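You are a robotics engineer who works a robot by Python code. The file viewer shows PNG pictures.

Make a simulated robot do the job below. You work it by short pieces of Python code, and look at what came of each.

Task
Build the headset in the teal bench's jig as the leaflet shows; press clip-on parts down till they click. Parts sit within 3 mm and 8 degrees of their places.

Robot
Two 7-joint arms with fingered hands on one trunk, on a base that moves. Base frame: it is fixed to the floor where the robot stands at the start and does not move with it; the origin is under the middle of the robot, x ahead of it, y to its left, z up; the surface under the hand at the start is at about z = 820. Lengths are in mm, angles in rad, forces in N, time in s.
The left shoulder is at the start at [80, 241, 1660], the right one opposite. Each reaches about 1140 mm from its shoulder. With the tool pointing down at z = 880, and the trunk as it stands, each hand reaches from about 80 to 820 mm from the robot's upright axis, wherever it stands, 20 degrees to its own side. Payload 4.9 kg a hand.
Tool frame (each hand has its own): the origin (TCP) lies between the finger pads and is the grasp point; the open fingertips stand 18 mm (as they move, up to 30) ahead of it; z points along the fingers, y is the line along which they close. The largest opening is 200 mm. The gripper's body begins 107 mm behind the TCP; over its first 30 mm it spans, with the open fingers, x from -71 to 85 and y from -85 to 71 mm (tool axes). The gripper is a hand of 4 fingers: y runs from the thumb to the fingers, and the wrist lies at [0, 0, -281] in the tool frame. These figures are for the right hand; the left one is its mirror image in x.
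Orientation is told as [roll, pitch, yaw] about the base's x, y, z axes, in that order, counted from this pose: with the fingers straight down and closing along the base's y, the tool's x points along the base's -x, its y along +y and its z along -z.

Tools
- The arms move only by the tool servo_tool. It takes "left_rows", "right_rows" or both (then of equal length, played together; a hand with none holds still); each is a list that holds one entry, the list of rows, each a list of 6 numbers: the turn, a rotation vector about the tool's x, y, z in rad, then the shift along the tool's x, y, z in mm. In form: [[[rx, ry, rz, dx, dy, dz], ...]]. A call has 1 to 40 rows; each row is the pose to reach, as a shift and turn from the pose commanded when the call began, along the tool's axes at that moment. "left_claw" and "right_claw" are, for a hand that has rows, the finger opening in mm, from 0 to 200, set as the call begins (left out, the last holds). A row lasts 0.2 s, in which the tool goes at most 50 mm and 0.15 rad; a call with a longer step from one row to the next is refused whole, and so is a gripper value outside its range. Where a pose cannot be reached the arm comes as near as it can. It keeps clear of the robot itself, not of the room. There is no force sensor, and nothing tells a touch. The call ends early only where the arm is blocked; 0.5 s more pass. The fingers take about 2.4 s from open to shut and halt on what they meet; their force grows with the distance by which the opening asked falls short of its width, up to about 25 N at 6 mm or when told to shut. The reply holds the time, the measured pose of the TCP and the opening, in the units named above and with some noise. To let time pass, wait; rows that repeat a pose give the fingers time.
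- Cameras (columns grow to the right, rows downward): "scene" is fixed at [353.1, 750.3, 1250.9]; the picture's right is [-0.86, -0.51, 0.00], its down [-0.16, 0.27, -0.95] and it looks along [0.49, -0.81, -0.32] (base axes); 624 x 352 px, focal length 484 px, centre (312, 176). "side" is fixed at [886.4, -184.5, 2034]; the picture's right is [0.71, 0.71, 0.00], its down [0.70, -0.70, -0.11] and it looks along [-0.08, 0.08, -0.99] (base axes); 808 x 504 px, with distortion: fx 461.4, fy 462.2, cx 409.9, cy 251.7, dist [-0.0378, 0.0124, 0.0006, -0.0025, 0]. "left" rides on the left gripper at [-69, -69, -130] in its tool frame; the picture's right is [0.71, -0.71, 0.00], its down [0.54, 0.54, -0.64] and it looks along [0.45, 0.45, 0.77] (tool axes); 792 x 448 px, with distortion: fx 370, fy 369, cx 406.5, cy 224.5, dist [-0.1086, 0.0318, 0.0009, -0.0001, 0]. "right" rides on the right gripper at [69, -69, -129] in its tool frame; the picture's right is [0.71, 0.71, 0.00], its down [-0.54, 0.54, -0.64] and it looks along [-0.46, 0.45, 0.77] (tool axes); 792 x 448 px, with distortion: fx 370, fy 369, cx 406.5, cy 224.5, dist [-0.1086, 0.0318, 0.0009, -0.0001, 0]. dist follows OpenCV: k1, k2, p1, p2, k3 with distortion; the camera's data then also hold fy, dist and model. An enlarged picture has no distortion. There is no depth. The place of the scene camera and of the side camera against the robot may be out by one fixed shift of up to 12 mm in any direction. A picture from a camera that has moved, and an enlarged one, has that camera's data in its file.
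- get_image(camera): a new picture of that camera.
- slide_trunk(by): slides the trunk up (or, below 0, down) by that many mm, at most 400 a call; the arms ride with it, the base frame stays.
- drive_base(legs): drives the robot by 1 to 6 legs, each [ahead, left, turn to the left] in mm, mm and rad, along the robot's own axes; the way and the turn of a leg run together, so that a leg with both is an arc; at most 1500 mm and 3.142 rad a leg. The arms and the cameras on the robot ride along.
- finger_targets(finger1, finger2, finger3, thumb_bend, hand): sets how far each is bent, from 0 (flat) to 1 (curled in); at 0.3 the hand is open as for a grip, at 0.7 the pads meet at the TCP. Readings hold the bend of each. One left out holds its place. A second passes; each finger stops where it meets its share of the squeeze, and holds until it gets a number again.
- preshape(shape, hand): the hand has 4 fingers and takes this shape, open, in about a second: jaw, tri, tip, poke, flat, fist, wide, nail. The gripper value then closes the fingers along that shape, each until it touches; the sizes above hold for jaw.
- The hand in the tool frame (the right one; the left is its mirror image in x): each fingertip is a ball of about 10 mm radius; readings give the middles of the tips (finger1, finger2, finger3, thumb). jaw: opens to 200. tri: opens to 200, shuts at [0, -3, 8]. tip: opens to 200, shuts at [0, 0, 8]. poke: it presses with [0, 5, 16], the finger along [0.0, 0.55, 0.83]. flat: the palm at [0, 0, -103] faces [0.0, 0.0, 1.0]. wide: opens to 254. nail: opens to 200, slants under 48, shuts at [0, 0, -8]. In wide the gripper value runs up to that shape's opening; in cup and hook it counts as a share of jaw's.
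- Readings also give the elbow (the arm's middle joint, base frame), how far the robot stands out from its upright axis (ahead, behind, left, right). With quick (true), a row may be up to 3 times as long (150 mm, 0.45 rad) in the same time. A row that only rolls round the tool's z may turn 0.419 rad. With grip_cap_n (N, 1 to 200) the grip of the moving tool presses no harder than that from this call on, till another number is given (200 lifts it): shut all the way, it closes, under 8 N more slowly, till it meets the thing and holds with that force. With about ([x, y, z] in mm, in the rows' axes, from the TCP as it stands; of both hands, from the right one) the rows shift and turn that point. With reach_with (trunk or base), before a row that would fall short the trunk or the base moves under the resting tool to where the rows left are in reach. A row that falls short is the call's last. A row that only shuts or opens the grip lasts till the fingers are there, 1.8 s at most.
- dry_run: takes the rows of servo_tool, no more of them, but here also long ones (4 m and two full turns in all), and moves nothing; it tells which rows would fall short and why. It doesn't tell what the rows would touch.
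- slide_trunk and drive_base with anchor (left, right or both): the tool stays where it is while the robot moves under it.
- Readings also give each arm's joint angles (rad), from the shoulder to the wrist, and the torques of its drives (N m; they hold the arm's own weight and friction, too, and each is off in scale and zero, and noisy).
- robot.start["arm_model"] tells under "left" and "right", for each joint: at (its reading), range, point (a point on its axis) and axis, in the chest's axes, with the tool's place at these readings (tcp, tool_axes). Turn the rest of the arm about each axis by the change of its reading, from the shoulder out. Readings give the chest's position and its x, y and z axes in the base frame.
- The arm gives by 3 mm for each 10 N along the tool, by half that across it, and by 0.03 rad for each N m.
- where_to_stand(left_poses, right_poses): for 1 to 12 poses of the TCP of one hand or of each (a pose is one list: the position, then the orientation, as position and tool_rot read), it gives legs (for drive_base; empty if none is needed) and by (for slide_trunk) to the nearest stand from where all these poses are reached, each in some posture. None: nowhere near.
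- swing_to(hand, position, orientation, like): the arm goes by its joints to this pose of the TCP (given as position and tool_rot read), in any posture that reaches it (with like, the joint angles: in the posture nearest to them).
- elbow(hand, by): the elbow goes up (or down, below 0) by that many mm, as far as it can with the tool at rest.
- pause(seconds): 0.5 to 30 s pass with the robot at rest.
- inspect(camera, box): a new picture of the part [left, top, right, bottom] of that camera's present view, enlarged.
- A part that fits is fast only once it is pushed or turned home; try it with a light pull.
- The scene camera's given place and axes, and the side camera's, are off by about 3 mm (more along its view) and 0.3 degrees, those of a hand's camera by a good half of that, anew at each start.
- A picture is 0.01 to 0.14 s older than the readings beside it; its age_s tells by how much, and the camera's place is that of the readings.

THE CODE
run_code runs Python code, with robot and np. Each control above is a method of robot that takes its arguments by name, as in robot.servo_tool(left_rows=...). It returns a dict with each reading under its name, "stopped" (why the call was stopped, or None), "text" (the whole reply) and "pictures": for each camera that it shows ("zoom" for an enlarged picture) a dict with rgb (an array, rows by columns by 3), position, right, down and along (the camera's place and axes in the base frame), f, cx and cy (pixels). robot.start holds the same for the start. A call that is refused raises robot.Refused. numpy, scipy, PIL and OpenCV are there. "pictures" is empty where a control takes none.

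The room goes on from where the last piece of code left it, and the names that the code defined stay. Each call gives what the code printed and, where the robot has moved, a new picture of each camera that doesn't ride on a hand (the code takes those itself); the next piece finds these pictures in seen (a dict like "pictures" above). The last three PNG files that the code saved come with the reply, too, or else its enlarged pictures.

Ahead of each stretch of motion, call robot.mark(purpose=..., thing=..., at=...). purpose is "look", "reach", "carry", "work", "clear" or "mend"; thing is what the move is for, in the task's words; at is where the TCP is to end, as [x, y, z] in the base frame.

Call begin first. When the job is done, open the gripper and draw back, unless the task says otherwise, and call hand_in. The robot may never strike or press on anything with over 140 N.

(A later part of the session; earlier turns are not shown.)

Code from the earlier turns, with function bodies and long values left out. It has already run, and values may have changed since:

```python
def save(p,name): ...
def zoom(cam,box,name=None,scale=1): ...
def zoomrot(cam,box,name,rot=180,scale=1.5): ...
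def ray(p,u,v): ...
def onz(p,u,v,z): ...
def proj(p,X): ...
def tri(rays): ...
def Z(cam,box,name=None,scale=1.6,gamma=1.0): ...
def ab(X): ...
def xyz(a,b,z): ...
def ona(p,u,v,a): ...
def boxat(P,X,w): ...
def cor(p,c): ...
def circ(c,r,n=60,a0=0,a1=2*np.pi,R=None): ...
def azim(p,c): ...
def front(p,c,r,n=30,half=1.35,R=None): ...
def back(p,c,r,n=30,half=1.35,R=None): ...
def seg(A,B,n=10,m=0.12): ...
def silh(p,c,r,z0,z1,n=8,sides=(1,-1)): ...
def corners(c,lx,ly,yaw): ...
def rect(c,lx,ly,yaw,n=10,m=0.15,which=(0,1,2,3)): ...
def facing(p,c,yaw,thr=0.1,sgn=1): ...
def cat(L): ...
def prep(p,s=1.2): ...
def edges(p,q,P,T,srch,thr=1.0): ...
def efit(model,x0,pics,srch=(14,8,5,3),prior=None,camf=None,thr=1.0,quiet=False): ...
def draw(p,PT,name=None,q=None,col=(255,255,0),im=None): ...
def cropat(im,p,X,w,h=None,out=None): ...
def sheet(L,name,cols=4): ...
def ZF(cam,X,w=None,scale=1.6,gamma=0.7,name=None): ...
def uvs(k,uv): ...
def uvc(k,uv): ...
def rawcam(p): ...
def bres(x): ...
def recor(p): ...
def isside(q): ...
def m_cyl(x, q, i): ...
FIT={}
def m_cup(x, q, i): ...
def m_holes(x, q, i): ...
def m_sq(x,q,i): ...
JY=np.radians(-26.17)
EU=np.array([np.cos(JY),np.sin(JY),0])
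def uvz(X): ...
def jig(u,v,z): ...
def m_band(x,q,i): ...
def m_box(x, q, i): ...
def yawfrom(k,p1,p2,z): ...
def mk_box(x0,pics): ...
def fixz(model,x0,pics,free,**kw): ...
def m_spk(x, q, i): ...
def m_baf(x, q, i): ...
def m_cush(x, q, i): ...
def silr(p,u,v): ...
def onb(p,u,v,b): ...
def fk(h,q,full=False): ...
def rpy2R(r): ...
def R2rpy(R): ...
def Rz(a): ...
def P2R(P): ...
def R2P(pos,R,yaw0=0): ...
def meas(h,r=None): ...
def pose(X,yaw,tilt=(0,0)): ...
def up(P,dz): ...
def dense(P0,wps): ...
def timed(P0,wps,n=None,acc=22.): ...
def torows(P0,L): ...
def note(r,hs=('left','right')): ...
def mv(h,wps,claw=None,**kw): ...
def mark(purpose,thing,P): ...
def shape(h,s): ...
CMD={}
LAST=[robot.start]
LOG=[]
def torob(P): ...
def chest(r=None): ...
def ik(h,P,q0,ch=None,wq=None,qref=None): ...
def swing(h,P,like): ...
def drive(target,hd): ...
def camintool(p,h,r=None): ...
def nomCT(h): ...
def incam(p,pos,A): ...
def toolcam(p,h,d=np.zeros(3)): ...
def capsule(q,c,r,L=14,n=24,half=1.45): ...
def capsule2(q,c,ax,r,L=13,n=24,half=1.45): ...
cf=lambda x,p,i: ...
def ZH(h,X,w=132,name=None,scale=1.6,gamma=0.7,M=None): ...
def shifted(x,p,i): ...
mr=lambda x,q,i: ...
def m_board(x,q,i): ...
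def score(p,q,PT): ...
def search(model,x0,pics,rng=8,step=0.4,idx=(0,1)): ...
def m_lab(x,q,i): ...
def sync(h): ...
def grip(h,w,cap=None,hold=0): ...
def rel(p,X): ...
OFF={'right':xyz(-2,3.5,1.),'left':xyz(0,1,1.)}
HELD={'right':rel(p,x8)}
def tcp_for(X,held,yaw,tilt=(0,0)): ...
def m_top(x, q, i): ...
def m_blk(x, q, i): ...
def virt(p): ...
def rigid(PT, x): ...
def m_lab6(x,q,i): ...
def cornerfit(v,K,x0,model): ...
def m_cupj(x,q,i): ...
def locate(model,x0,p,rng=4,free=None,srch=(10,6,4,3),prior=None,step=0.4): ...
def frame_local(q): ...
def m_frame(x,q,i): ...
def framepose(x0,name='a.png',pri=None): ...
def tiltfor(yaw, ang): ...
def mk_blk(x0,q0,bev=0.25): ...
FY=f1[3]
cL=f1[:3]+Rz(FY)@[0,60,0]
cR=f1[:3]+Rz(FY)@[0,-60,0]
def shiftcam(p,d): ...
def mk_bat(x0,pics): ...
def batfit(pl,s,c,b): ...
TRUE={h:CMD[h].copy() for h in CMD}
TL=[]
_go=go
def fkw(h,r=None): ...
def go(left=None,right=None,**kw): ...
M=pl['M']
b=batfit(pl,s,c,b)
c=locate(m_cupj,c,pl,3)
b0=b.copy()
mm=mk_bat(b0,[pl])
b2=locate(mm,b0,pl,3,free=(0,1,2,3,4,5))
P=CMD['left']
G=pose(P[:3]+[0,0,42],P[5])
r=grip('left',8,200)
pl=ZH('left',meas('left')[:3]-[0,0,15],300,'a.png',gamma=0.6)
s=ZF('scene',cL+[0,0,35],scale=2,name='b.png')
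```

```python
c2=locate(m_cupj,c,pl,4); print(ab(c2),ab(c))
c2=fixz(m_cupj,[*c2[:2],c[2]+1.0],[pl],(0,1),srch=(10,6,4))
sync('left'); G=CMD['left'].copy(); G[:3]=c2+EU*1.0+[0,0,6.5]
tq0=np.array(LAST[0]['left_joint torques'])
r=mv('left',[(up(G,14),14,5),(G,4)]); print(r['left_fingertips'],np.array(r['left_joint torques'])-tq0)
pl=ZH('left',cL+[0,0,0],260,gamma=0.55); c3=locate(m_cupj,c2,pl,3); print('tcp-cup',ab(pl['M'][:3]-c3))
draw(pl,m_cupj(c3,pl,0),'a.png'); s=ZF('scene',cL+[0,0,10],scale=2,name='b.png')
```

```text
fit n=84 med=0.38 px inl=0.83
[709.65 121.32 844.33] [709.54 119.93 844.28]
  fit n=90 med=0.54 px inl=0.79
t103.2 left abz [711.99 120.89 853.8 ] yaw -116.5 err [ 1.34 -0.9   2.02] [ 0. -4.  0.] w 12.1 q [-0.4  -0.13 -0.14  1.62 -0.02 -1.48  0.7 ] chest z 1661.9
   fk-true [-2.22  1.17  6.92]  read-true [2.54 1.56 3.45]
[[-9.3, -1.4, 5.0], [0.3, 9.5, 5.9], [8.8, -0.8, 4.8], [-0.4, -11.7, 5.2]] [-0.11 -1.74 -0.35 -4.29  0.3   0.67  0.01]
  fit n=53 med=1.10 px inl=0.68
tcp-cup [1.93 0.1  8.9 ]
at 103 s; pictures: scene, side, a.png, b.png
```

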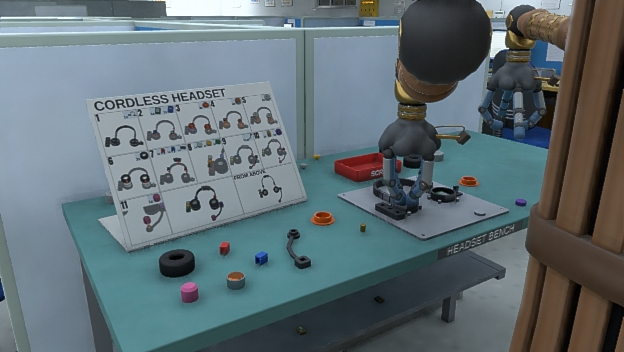

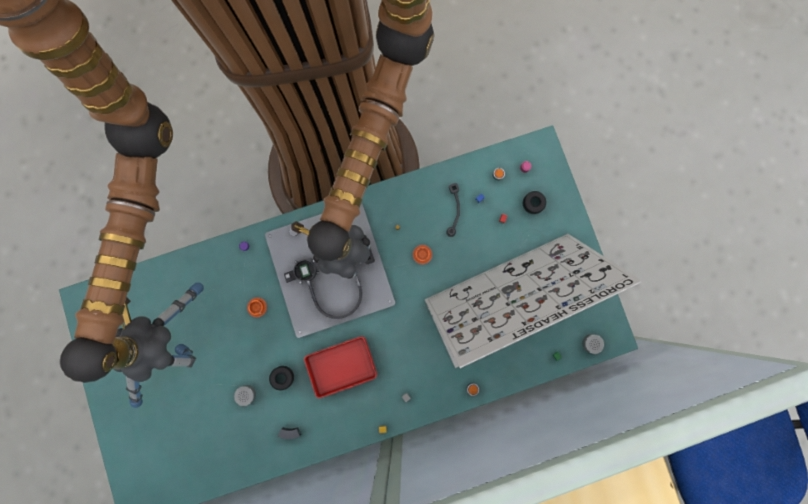

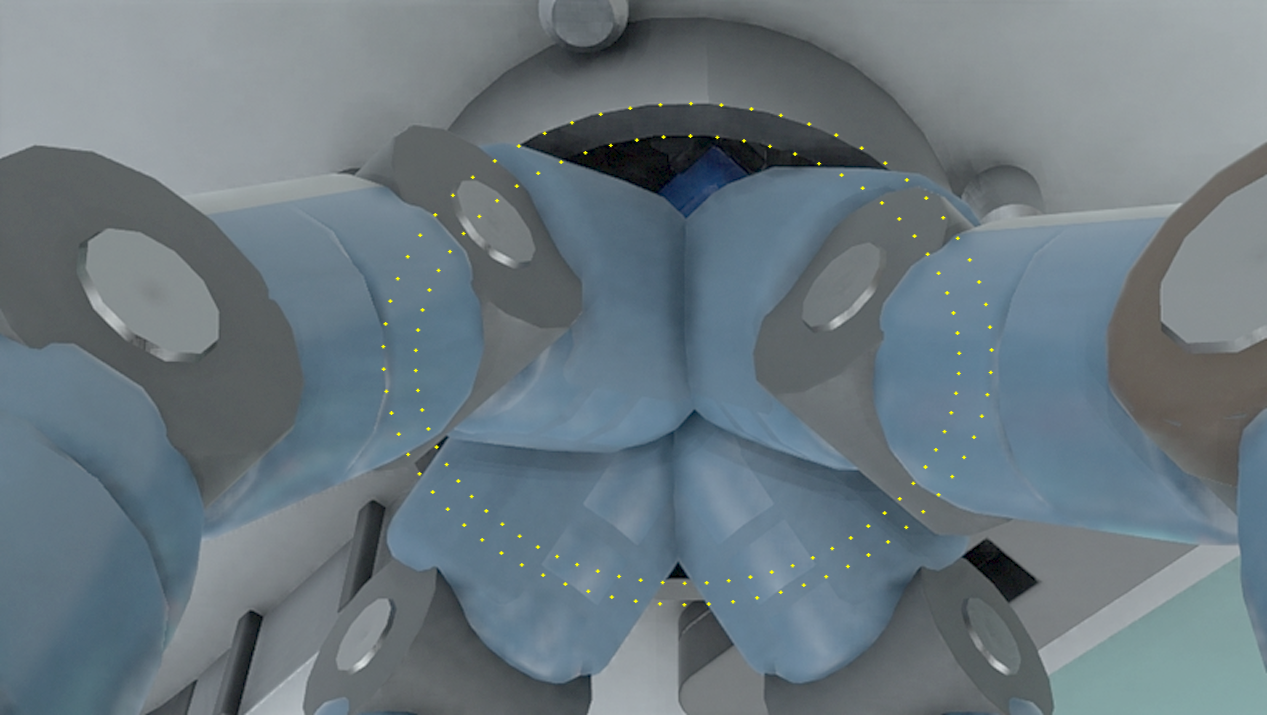

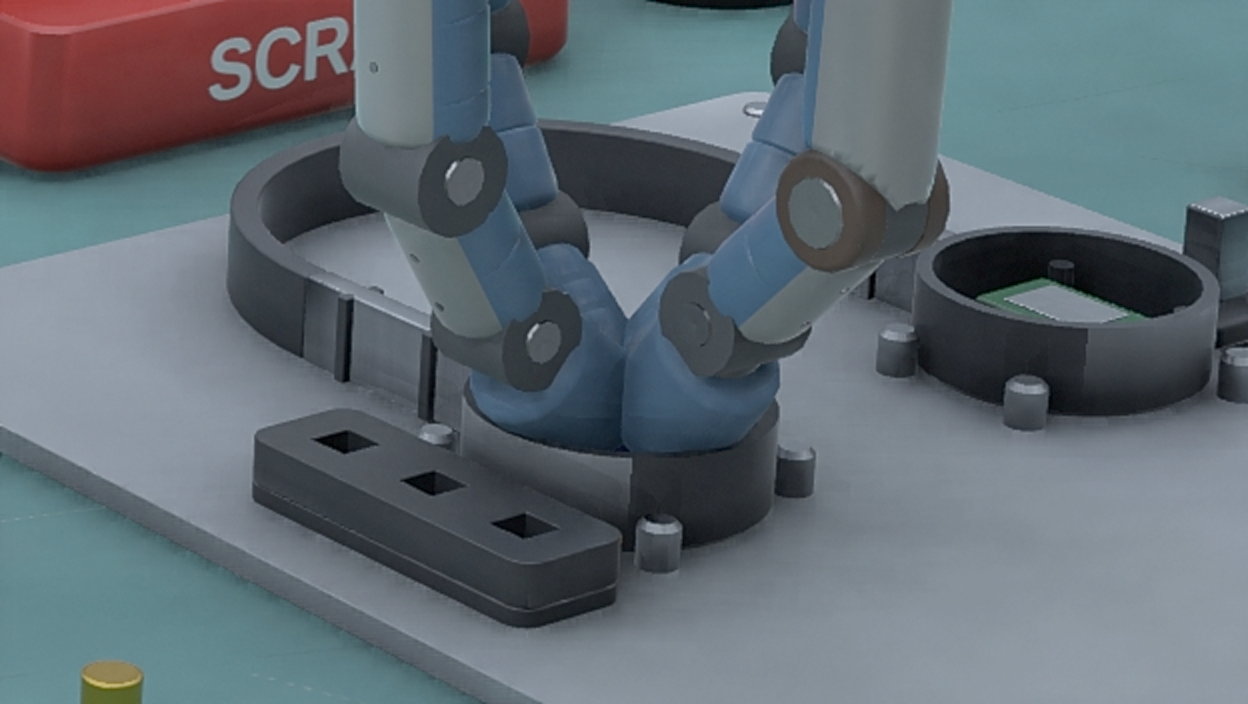

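```python
P=CMD['left'].copy()
r=mv('left',[(up(P,-2.5),3),(up(P,-2.5),3),(up(P,34),16)])
mark('reach','orange rings',np.r_[FIT['baf1'][:2],868])
shape('right','jaw')
sync('right'); OFF['left']=xyz(-2.2,4.8,0); OFF['right']=xyz(-1.5,4.5,0)
GL=pose(np.r_[FIT['baf1'][:2],868]+OFF['left'],JY-np.pi/2); GR=pose(np.r_[FIT['baf2'][:2],868]+OFF['right'],JY-np.radians(30))
r=go(left=[(up(GL,28),35,25),(GL,12)],right=[(up(GR,45),25,30),(GR,10)],lc=52,rc=52,grip_cap_n=200.); print(r['left_fingertips'],r['right_fingertips'])
def m_baf6(x,q,i): # bottom centre(3), yaw(unused), tx, ty
    a=azim(q,x[:3])
    return rigid(cat([circ([0,0,13.45],18.47,50),circ([0,0,13.45],15.49,50),circ([0,0,2.5],25.2,50,a-1.9,a+1.9)]),[*x[:3],0,x[4],x[5]])
BF={}; ims=[]
for h,k in (('left','baf1'),('right','baf2')):
    X=np.r_[FIT[k][:2],820]+OFF[h]; p=ZH(h,X+[0,0,8],280); x=locate(m_baf6,[*X,0,0,0],p,5,free=(0,1,2)); BF[h]=x; print(h,ab(x[:3]),rel(p,x)); ims.append(draw(p,m_baf6(x,p,0)))
sheet(ims,'a.png',1)
```

```text
t104.4 left abz [710.16 122.33 886.1 ] yaw -116.5 err [0.34 1.2  0.32] [-0. -5. -0.] w 8.2 q [-0.4  -0.15 -0.14  1.71 -0.02 -1.56  0.69] chest z 1660.8
   fk-true [-5.24  3.34  3.19]  read-true [0.72 3.   1.75]
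t105.3 right abz [ 791.37 -328.34  941.1 ] yaw -71.3 err [1.97 0.88 1.1 ] [2. 5. 1.] w 193.3 q [ 0.3   0.11  0.01  1.57 -0.   -1.68 -1.26] chest z 1660.8
[[109.8, -0.5, 8.0], [0.1, 107.8, 8.8], [-111.3, -0.1, 7.1], [-0.4, -106.8, 8.8]] [0.3, 0.31, 0.29, 0.32]
t109.0 left abz [768.91 302.28 865.4 ] yaw -116.1 err [ 1.18 -1.15 -2.6 ] [-3. -1.  2.] w 51.7 q [-0.27 -0.21  0.17  1.71  0.04 -1.51  0.27] chest z 1660.1
t109.0 right abz [ 762.06 -148.35  869.  ] yaw -56.3 err [1.19 0.87 1.  ] [-2.  1. -3.] w 50.8 q [ 0.12 -0.07 -0.15  1.59 -0.01 -1.52 -1.18] chest z 1660.1
   fk-true [-0.12  1.86  0.76]  read-true [ 2.51  1.26 -1.16]
   fk-true [-1.94  3.3   3.64]  read-true [2.05 2.98 2.1 ]
[[-34.4, -0.3, 7.9], [-0.2, 34.2, 7.7], [35.5, -0.1, 8.4], [0.6, -36.7, 7.9]] [[35.9, -0.2, 8.4], [0.6, 36.0, 8.7], [-34.7, -0.6, 8.1], [0.3, -35.7, 8.7]]
  fit n=128 med=0.43 px inl=0.95
left [766.67 303.2  819.65] [ 1.02 -2.33 45.74]
  fit n=126 med=0.42 px inl=0.94
right [ 761.62 -148.66  820.9 ] [ 0.28 -0.39 48.1 ]
at 109 s; pictures: scene, side, a.png
```

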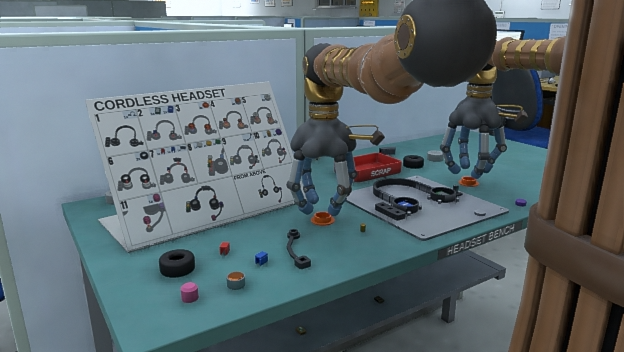

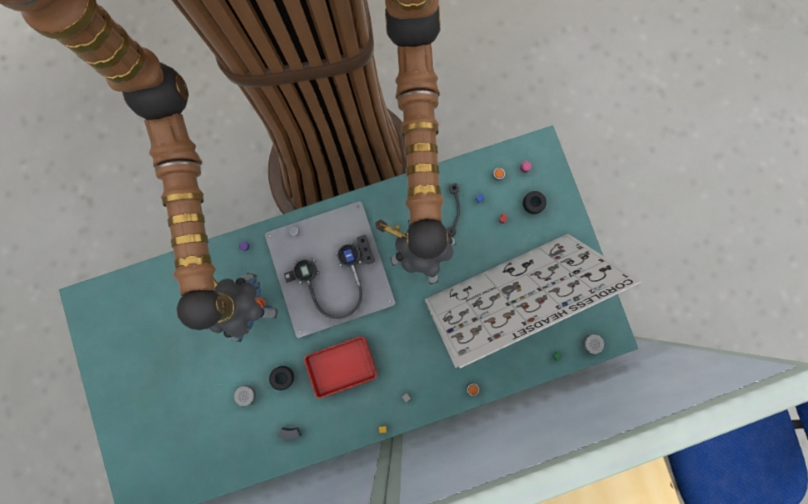

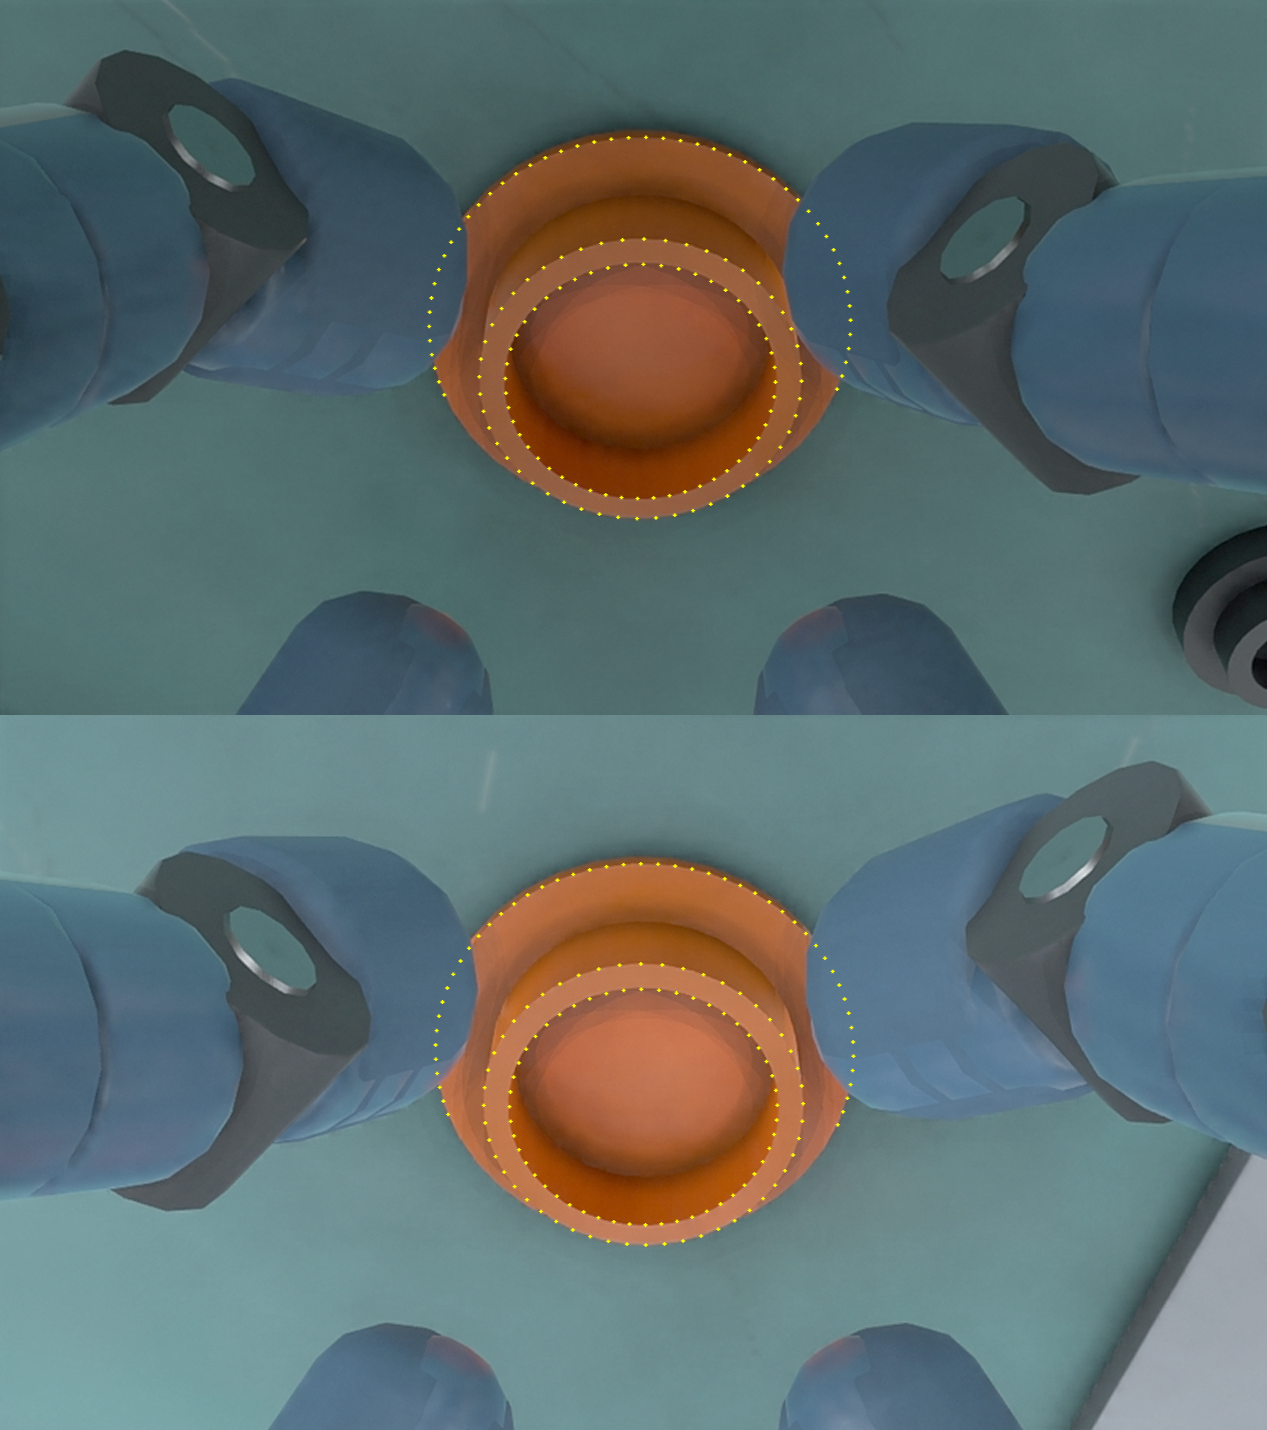

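```python
names=['Z','ZF','ZH','rel','virt','ray','onz','proj','tri','circ','front','back','seg','silh','rect','corners','cat','rigid','azim','facing','efit','fixz','search','locate','draw','cropat','sheet','shiftcam','framepose','m_cupj','m_baf6','m_cyl','m_spk','m_cush','m_box','mk_blk','m_sq','m_holes','m_frame','batfit','pose','up','tcp_for','tiltfor','meas','sync','mv','go','grip','shape','mark','note','swing','drive','ik','fk','fkw','ab','xyz','jig']
import dis
c=_go.__code__ if '_go' in globals() else None
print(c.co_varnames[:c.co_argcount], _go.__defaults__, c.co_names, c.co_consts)
ims=[]
for h in ('left','right'):
    sync(h)
    print(h,CMD[h],meas(h),fkw(h))
    p=ZH(h,BF[h][:3]+[0,0,5],w=200)
    x=locate(m_baf6,BF[h],p,rng=3,free=[0,1,2])
    print(x, rel(p,x[:3]))
    BF[h]=np.array(x)
    draw(p,m_baf6(x,p,0)[0],name={'left':'a.png','right':'b.png'}[h])
```

```text
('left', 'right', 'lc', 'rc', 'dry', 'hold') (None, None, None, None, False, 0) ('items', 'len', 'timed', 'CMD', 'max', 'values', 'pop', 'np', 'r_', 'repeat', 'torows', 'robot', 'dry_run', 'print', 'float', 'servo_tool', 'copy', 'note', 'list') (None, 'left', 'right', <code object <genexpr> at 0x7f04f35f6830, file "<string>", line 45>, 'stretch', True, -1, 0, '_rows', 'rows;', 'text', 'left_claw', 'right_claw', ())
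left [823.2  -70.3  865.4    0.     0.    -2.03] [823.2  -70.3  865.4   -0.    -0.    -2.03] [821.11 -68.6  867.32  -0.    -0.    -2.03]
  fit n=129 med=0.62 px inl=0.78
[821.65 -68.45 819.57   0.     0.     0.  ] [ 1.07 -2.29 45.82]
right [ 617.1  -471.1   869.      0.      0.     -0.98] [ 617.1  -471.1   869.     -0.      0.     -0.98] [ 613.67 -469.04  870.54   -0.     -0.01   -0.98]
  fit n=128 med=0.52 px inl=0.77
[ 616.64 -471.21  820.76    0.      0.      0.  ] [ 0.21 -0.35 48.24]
at 109 s; pictures: a.png, b.png
```

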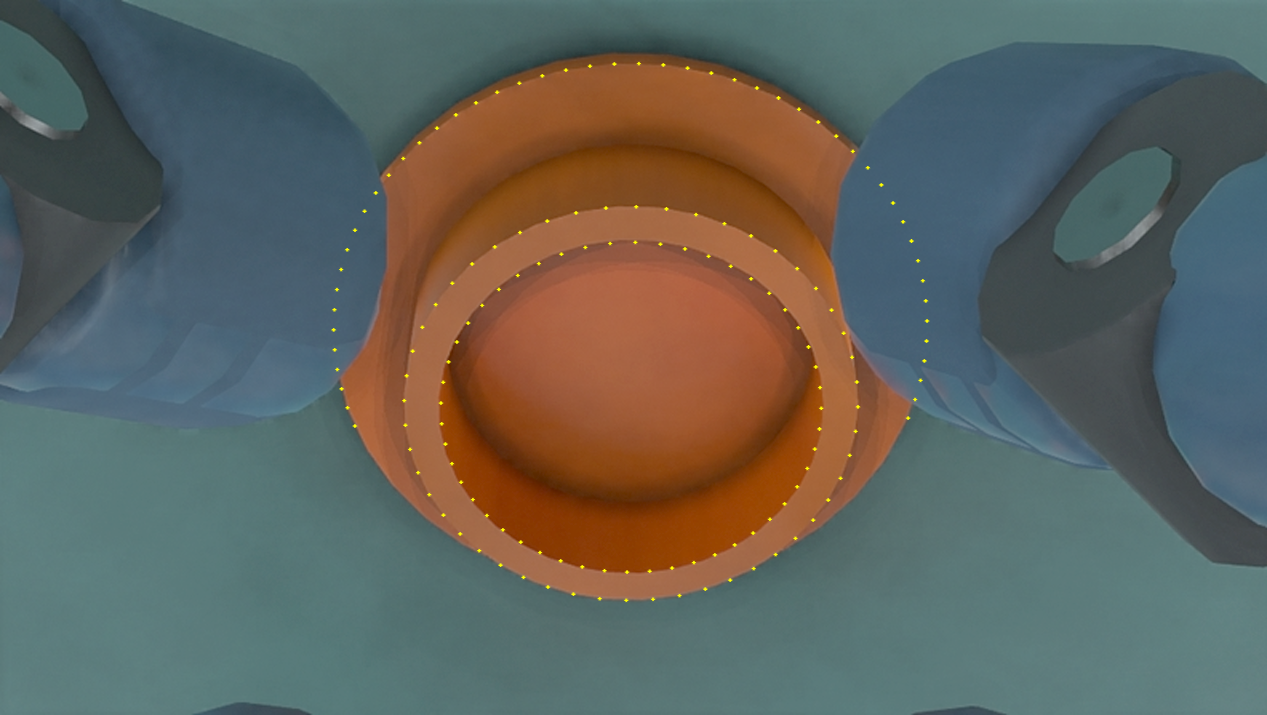

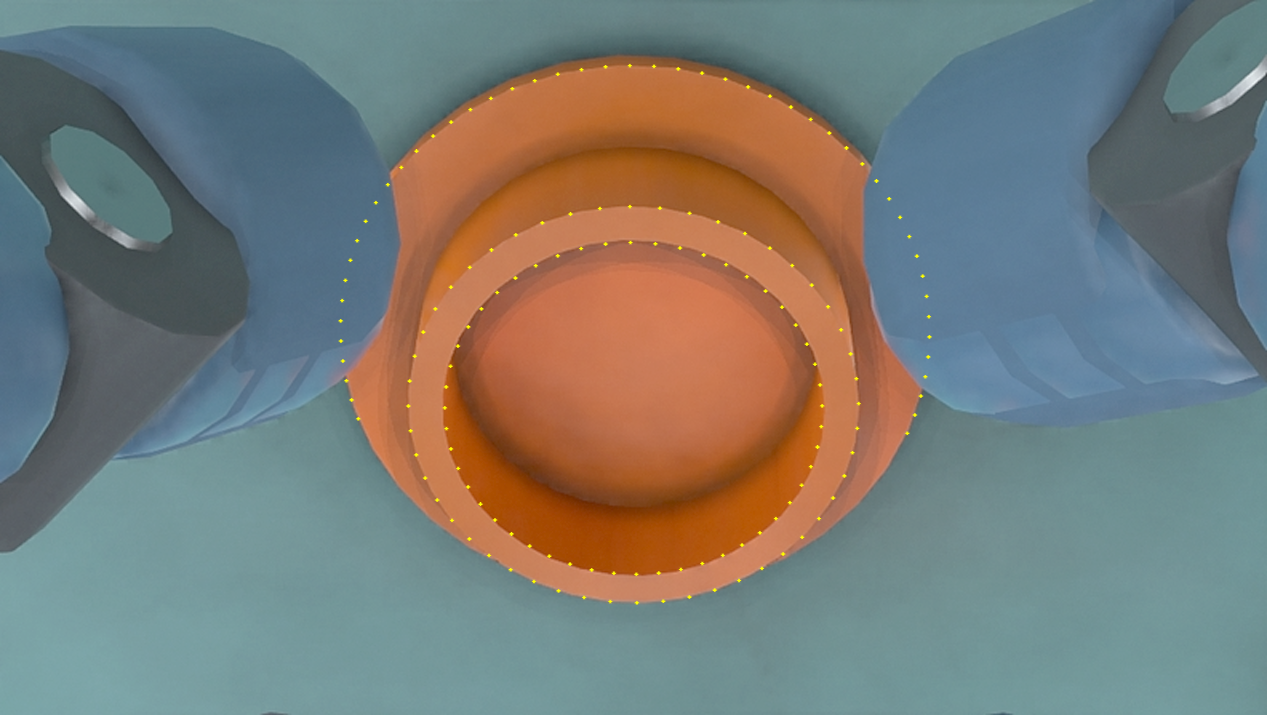

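```python
TG={}
for h in ('left','right'):
    TG[h]=pose(BF[h][:3]+[0,0,23.5],CMD[h][5])
mark('reach','orange baffles',TG['left'])
r=go(left=[(TG['left'],10,0)],right=[(TG['right'],10,0)])
for h in ('left','right'):
    p=ZH(h,BF[h][:3]+[0,0,5],w=260)
    x=locate(m_baf6,BF[h],p,rng=3,free=[0,1,2])
    print(h,x, rel(p,x[:3]))
    draw(p,m_baf6(x,p,0)[0],name={'left':'a.png','right':'b.png'}[h])
```

```text
t110.1 left abz [766.19 302.61 843.4 ] yaw -116.1 err [-0.75 -0.35  0.33] [-2.  1. -0.] w 51.7 q [-0.27 -0.21  0.17  1.66  0.04 -1.45  0.27] chest z 1660.1
t110.1 right abz [ 761.74 -149.74  843.6 ] yaw -56.3 err [-0.44 -0.99 -0.66] [-1.  2.  0.] w 50.8 q [ 0.12 -0.06 -0.15  1.52 -0.01 -1.46 -1.18] chest z 1660.1
   fk-true [-0.43  1.19  0.38]  read-true [ 1.99  0.61 -0.84]
   fk-true [-2.2   3.37  2.65]  read-true [2.1  1.9  1.44]
  fit n=141 med=0.38 px inl=0.89
left [822.08 -68.14 820.3    0.     0.     0.  ] [ 1.16  0.77 23.1 ]
  fit n=146 med=0.45 px inl=0.88
right [ 616.17 -471.52  820.78    0.      0.      0.  ] [ 0.58  0.4  22.81]
at 110 s; pictures: scene, side, a.png, b.png
```

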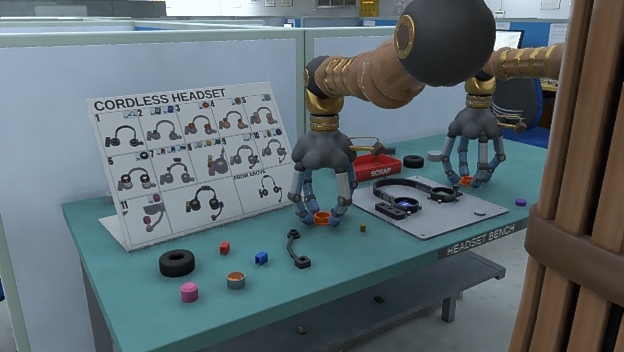

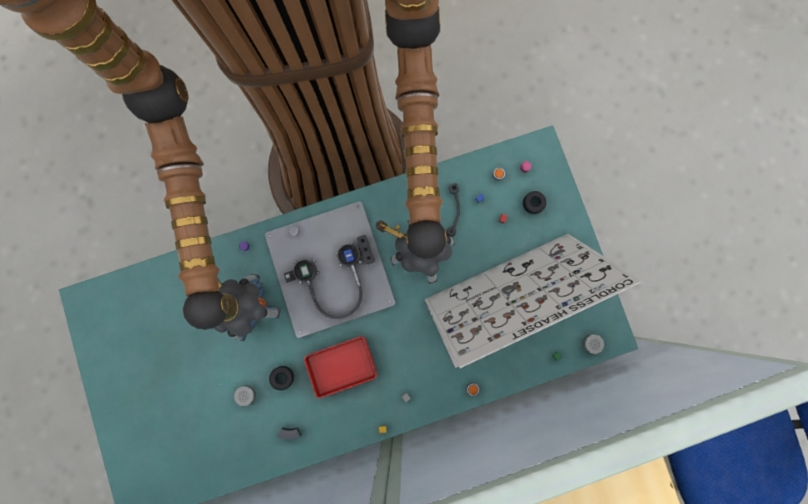

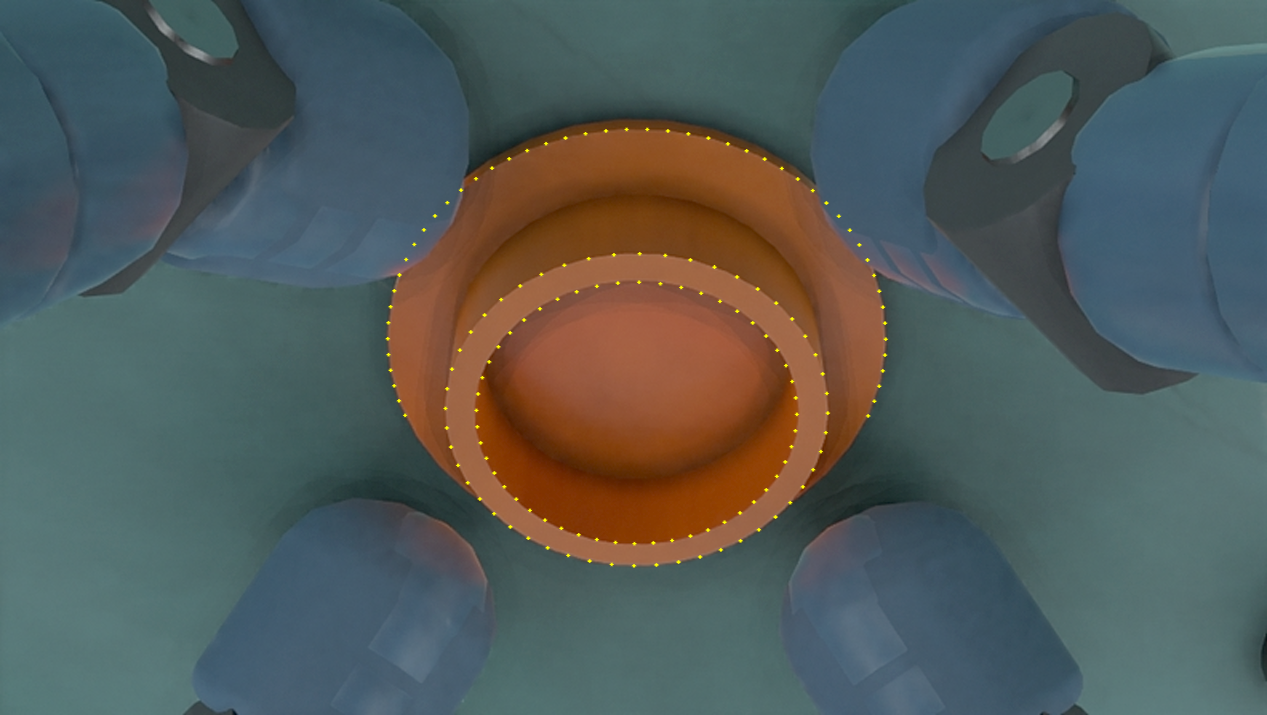

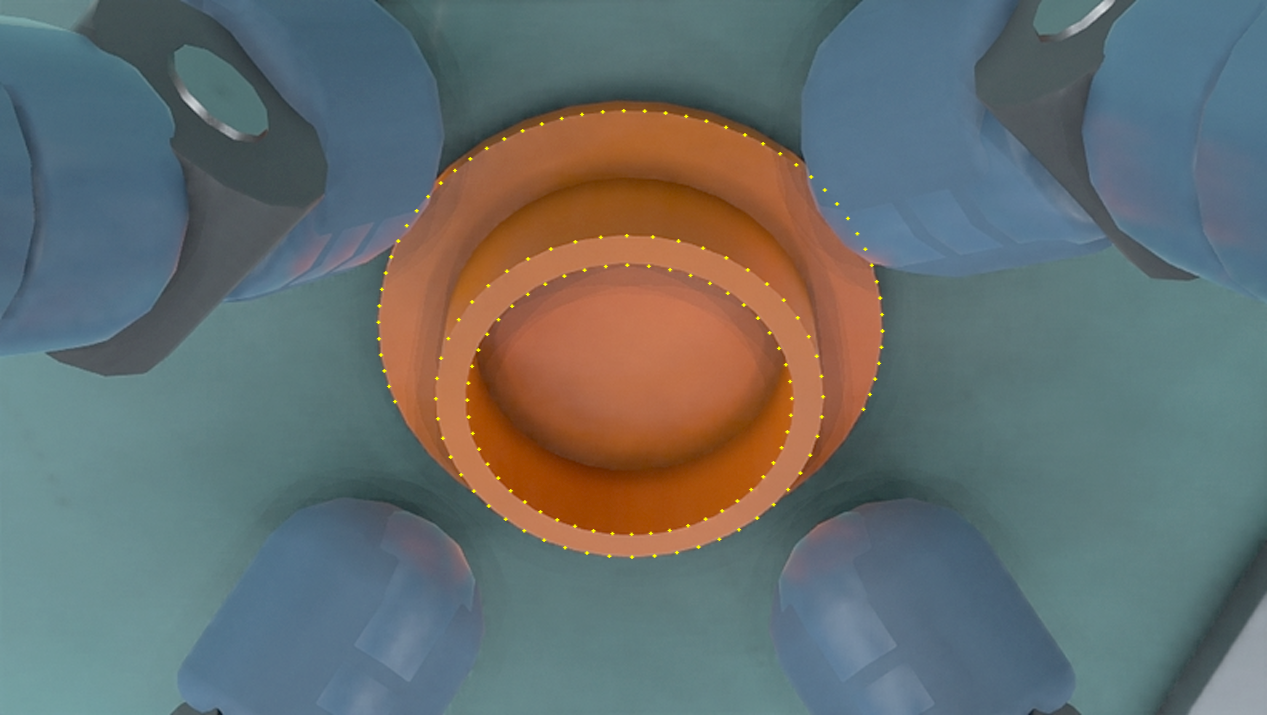

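```python
r=go(left=[(CMD['left'].copy(),10,0)],right=[(CMD['right'].copy(),10,0)],lc=0,rc=0,grip_cap_n=8)
for h in ('left','right'):
    print(r[h+'_fingertips'])
    p=ZH(h,BF[h][:3]+[0,0,5],w=260)
    x=locate(m_baf6,BF[h],p,rng=3,free=[0,1,2,4,5])
    print(h,x, rel(p,x[:3]))
    draw(p,m_baf6(x,p,0)[0],name={'left':'a.png','right':'b.png'}[h])
```

```text
t111.4 left abz [766.05 302.65 843.3 ] yaw -116.1 err [-0.85 -0.25  0.23] [-3. -1.  0.] w 32.9 q [-0.27 -0.21  0.17  1.66  0.04 -1.45  0.27] chest z 1660.0
t111.4 right abz [ 761.65 -149.78  843.5 ] yaw -56.3 err [-0.54 -0.99 -0.76] [-2.  1.  0.] w 29.3 q [ 0.12 -0.06 -0.15  1.52 -0.01 -1.46 -1.18] chest z 1660.0
   fk-true [-0.44  1.19  0.34]  read-true [ 1.85  0.66 -0.94]
   fk-true [-1.96  2.47  2.99]  read-true [2.01 1.85 1.34]
[[-25.6, 0.1, 8.4], [0.4, 26.9, 7.8], [25.9, 0.3, 7.7], [0.1, -24.7, 7.5]]
  fit n=102 med=0.66 px inl=0.90
left [821.   -68.43 820.5    0.     0.     0.  ] [ 0.38  0.01 22.79]
[[26.3, 0.1, 7.5], [0.0, 27.2, 9.5], [-26.6, 0.8, 7.7], [0.1, -23.5, 9.7]]
  fit n=104 med=0.60 px inl=0.84
right [ 615.55 -471.01  820.57    0.     -0.     -0.  ] [ 1.32  0.25 22.93]
at 111 s; pictures: scene, side, a.png, b.png
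```

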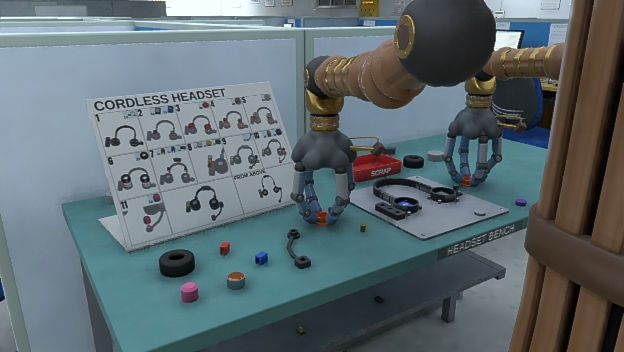

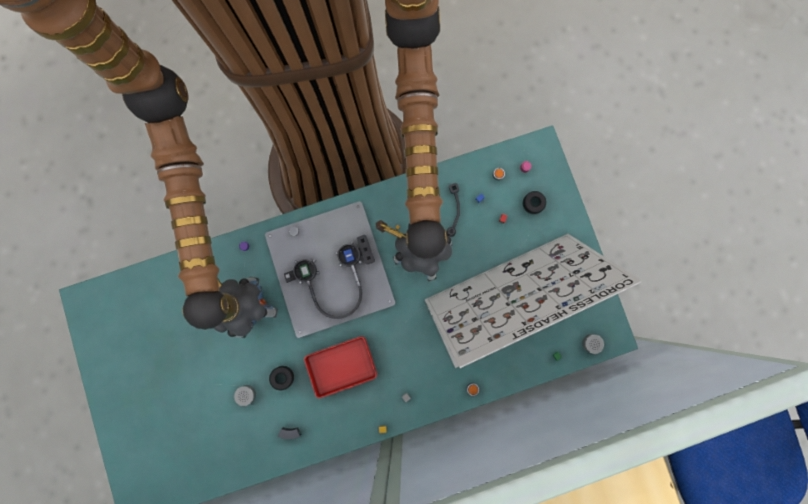

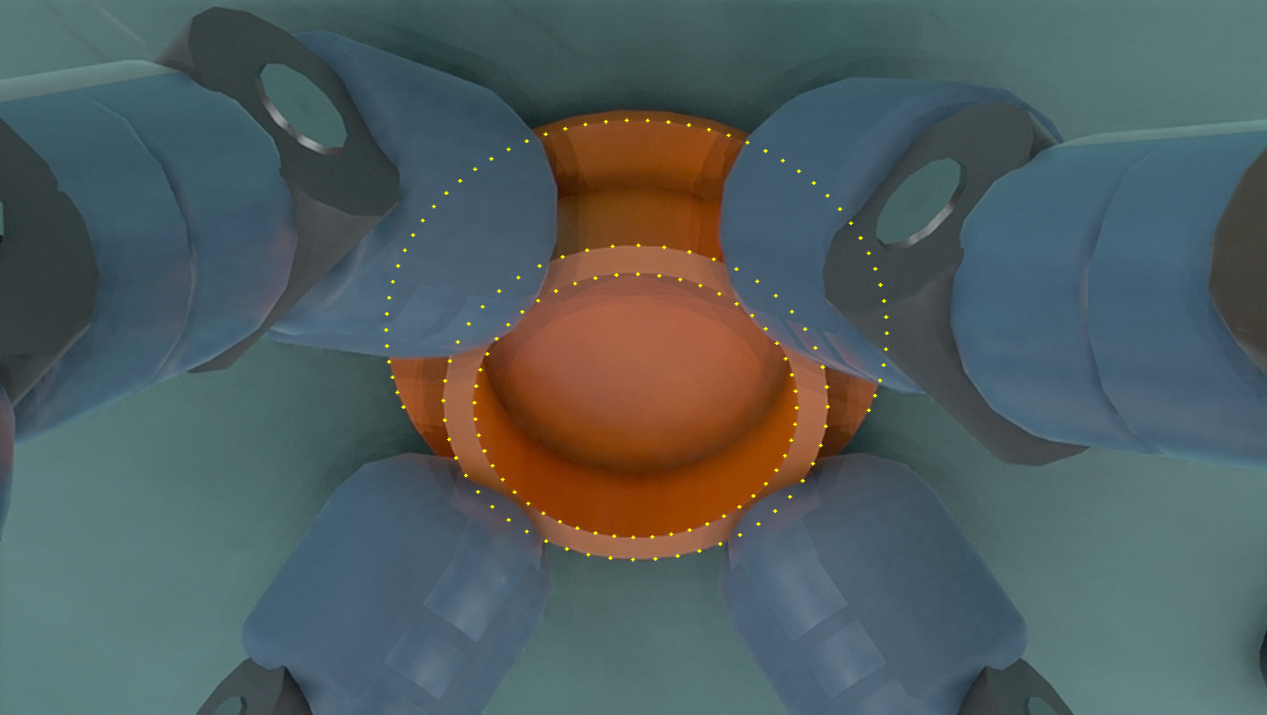

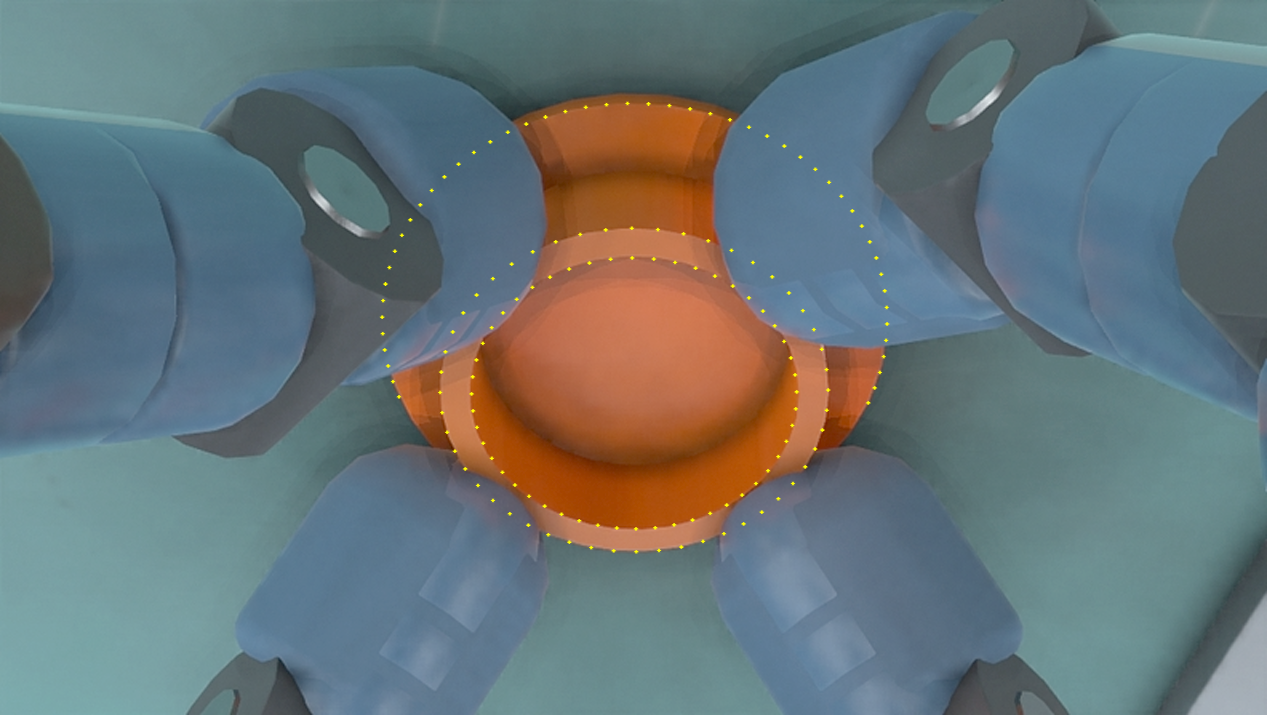

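```python
HELD['left']=np.array([0.38,0.01,22.8]); HELD['right']=np.array([1.3,0.25,22.9])
print(cL,cR,ab(cL),ab(cR))
yl=CMD['left'][5]
TL1=tcp_for(np.r_[cL[:2]+OFF['left'][:2],856.5],HELD['left'],yl)
mark('carry','orange baffle into the left cup',TL1)
r=go(left=[(up(CMD['left'],12),8,4),(up(CMD['left'],45),25,25),(up(TL1,9),45,8),(TL1,12,0)],
     right=[(up(CMD['right'],12),8,4),(up(CMD['right'],45),15,0)],stretch=False)
def heldfit(h,model,x0rel,w=260,free=[0,1,2,4,5],name=None):
    P=meas(h); Xw=P[:3]+P2R(P)@x0rel
    p=ZH(h,Xw+[0,0,5],w=w)
    x=locate(model,np.r_[Xw,0,0,0],p,rng=3,free=free)
    print(h,'held',x, rel(p,x[:3]))
    return p,x
p,x=heldfit('left',m_baf6,HELD['left'],w=300)
c=locate(m_cupj,np.r_[cL[:2]+OFF['left'][:2],844.2],p,rng=4)
print('cup',c,rel(p,c[:3]))
draw(p,np.r_[m_baf6(x,p,0)[0],m_cupj(c,p,0)[0]],name='a.png')
p2,x2=heldfit('right',m_baf6,HELD['right'])
draw(p2,m_baf6(x2,p2,0)[0],name='b.png')
```

```text
[ 689.75 -212.2   844.07] [ 637.69 -320.32  844.07] [712.29 115.9  844.07] [713.6   -4.09 844.07]
t113.6 left abz [708.94 118.93 880.8 ] yaw -116.1 err [-1.64 -0.74  1.5 ] [-2. -1. -0.] w 31.6 q [-0.4  -0.15 -0.14  1.7  -0.02 -1.55  0.71] chest z 1660.4
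t113.6 right abz [ 761.79 -150.27  887.4 ] yaw -56.3 err [-0.64 -1.49 -1.86] [-2.  1.  0.] w 28.4 q [ 0.12 -0.07 -0.14  1.64 -0.01 -1.57 -1.19] chest z 1660.4
   fk-true [-2.87  0.39  2.49]  read-true [ 1.37 -0.13  0.34]
   fk-true [-1.7   0.65  3.26]  read-true [2.14 1.36 0.24]
  fit n=102 med=0.68 px inl=0.89
left held [ 688.3  -208.1   857.68    0.     -0.      0.01] [ 0.02  0.17 23.12]
  fit n=85 med=0.57 px inl=0.82
cup [ 689.68 -207.72  843.47] [ 0.99  1.22 37.33]
  fit n=99 med=0.71 px inl=0.74
right held [ 615.17 -471.62  864.04    0.     -0.03    0.02] [ 1.39 -0.05 23.36]
at 114 s; pictures: scene, side, a.png, b.png
```

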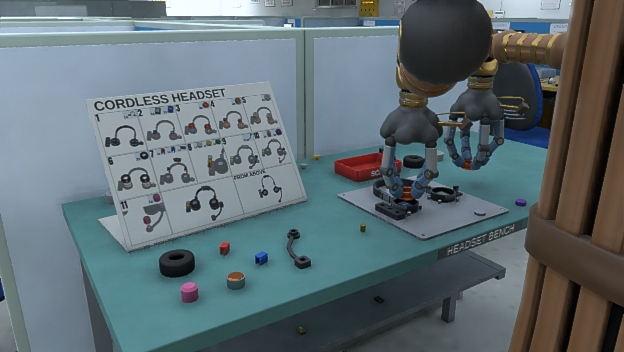

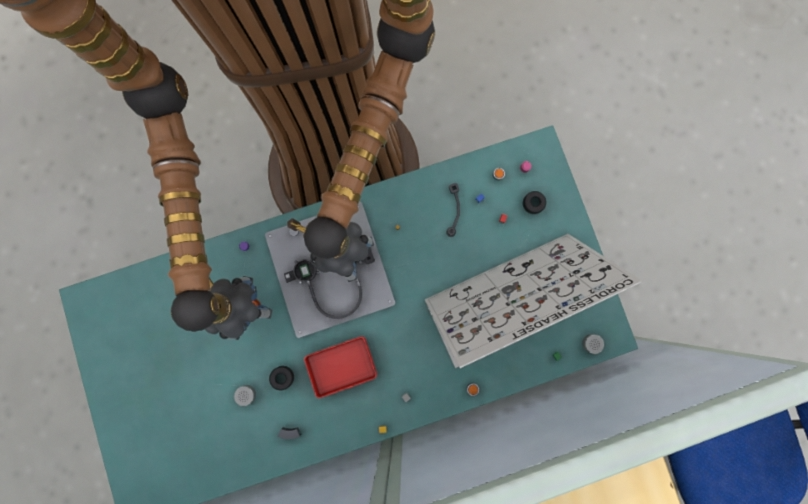

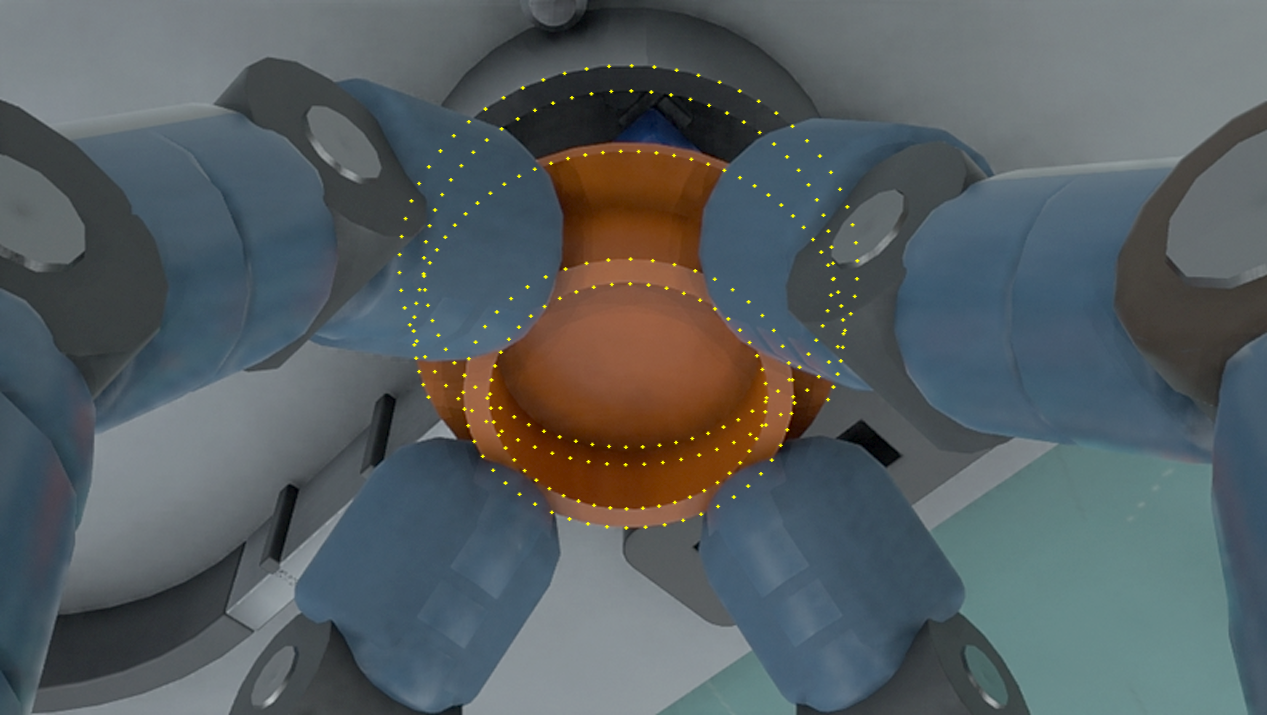

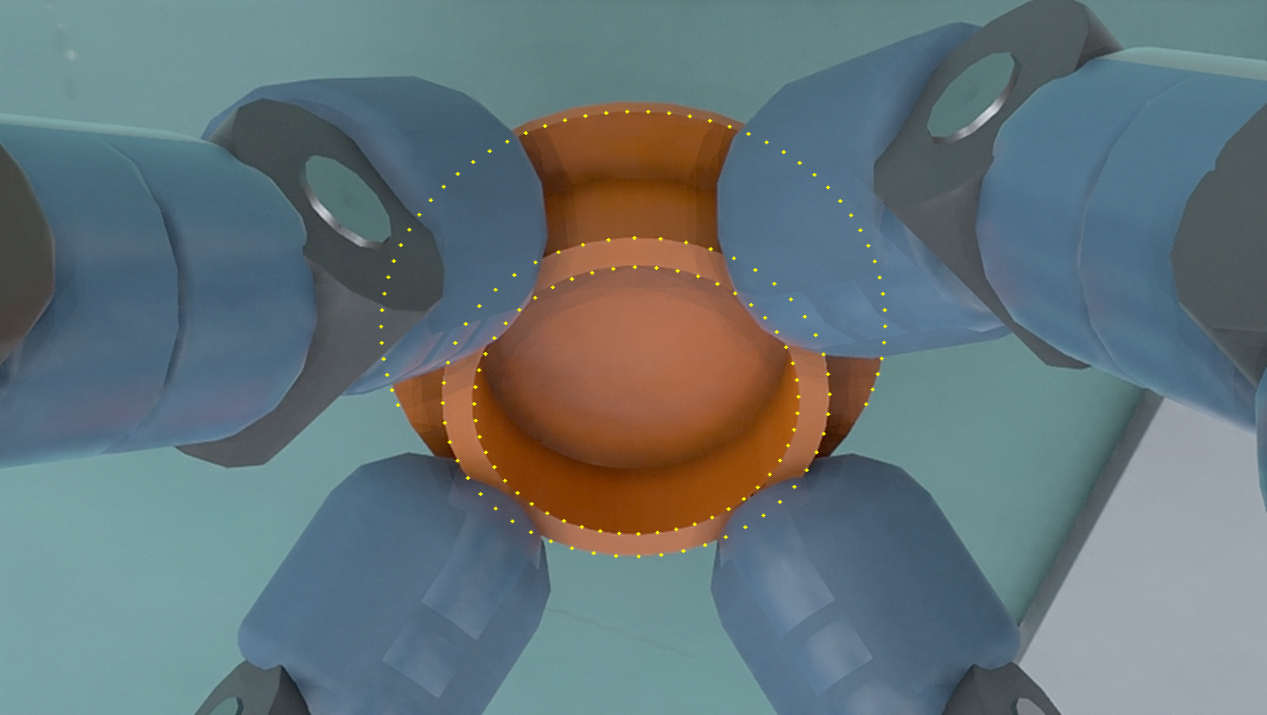

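```python
s=ZF('scene',cL+[0,0,8],w=104,name='b.png')
print(fkw('left'),meas('left'))
for L_ in LOG[-4:]:
    print(type(L_), (list(L_.keys())[:6] if isinstance(L_,dict) else L_[:1] if isinstance(L_,(tuple,list)) else L_))
```

```text
[ 684.53 -205.65  882.95   -0.     -0.     -2.02] [ 688.1  -208.    880.8    -0.     -0.     -2.03]
<class 'tuple'> (109.0,)
<class 'tuple'> (110.1,)
<class 'tuple'> (111.4,)
<class 'tuple'> (113.6,)
at 114 s; pictures: b.png
```

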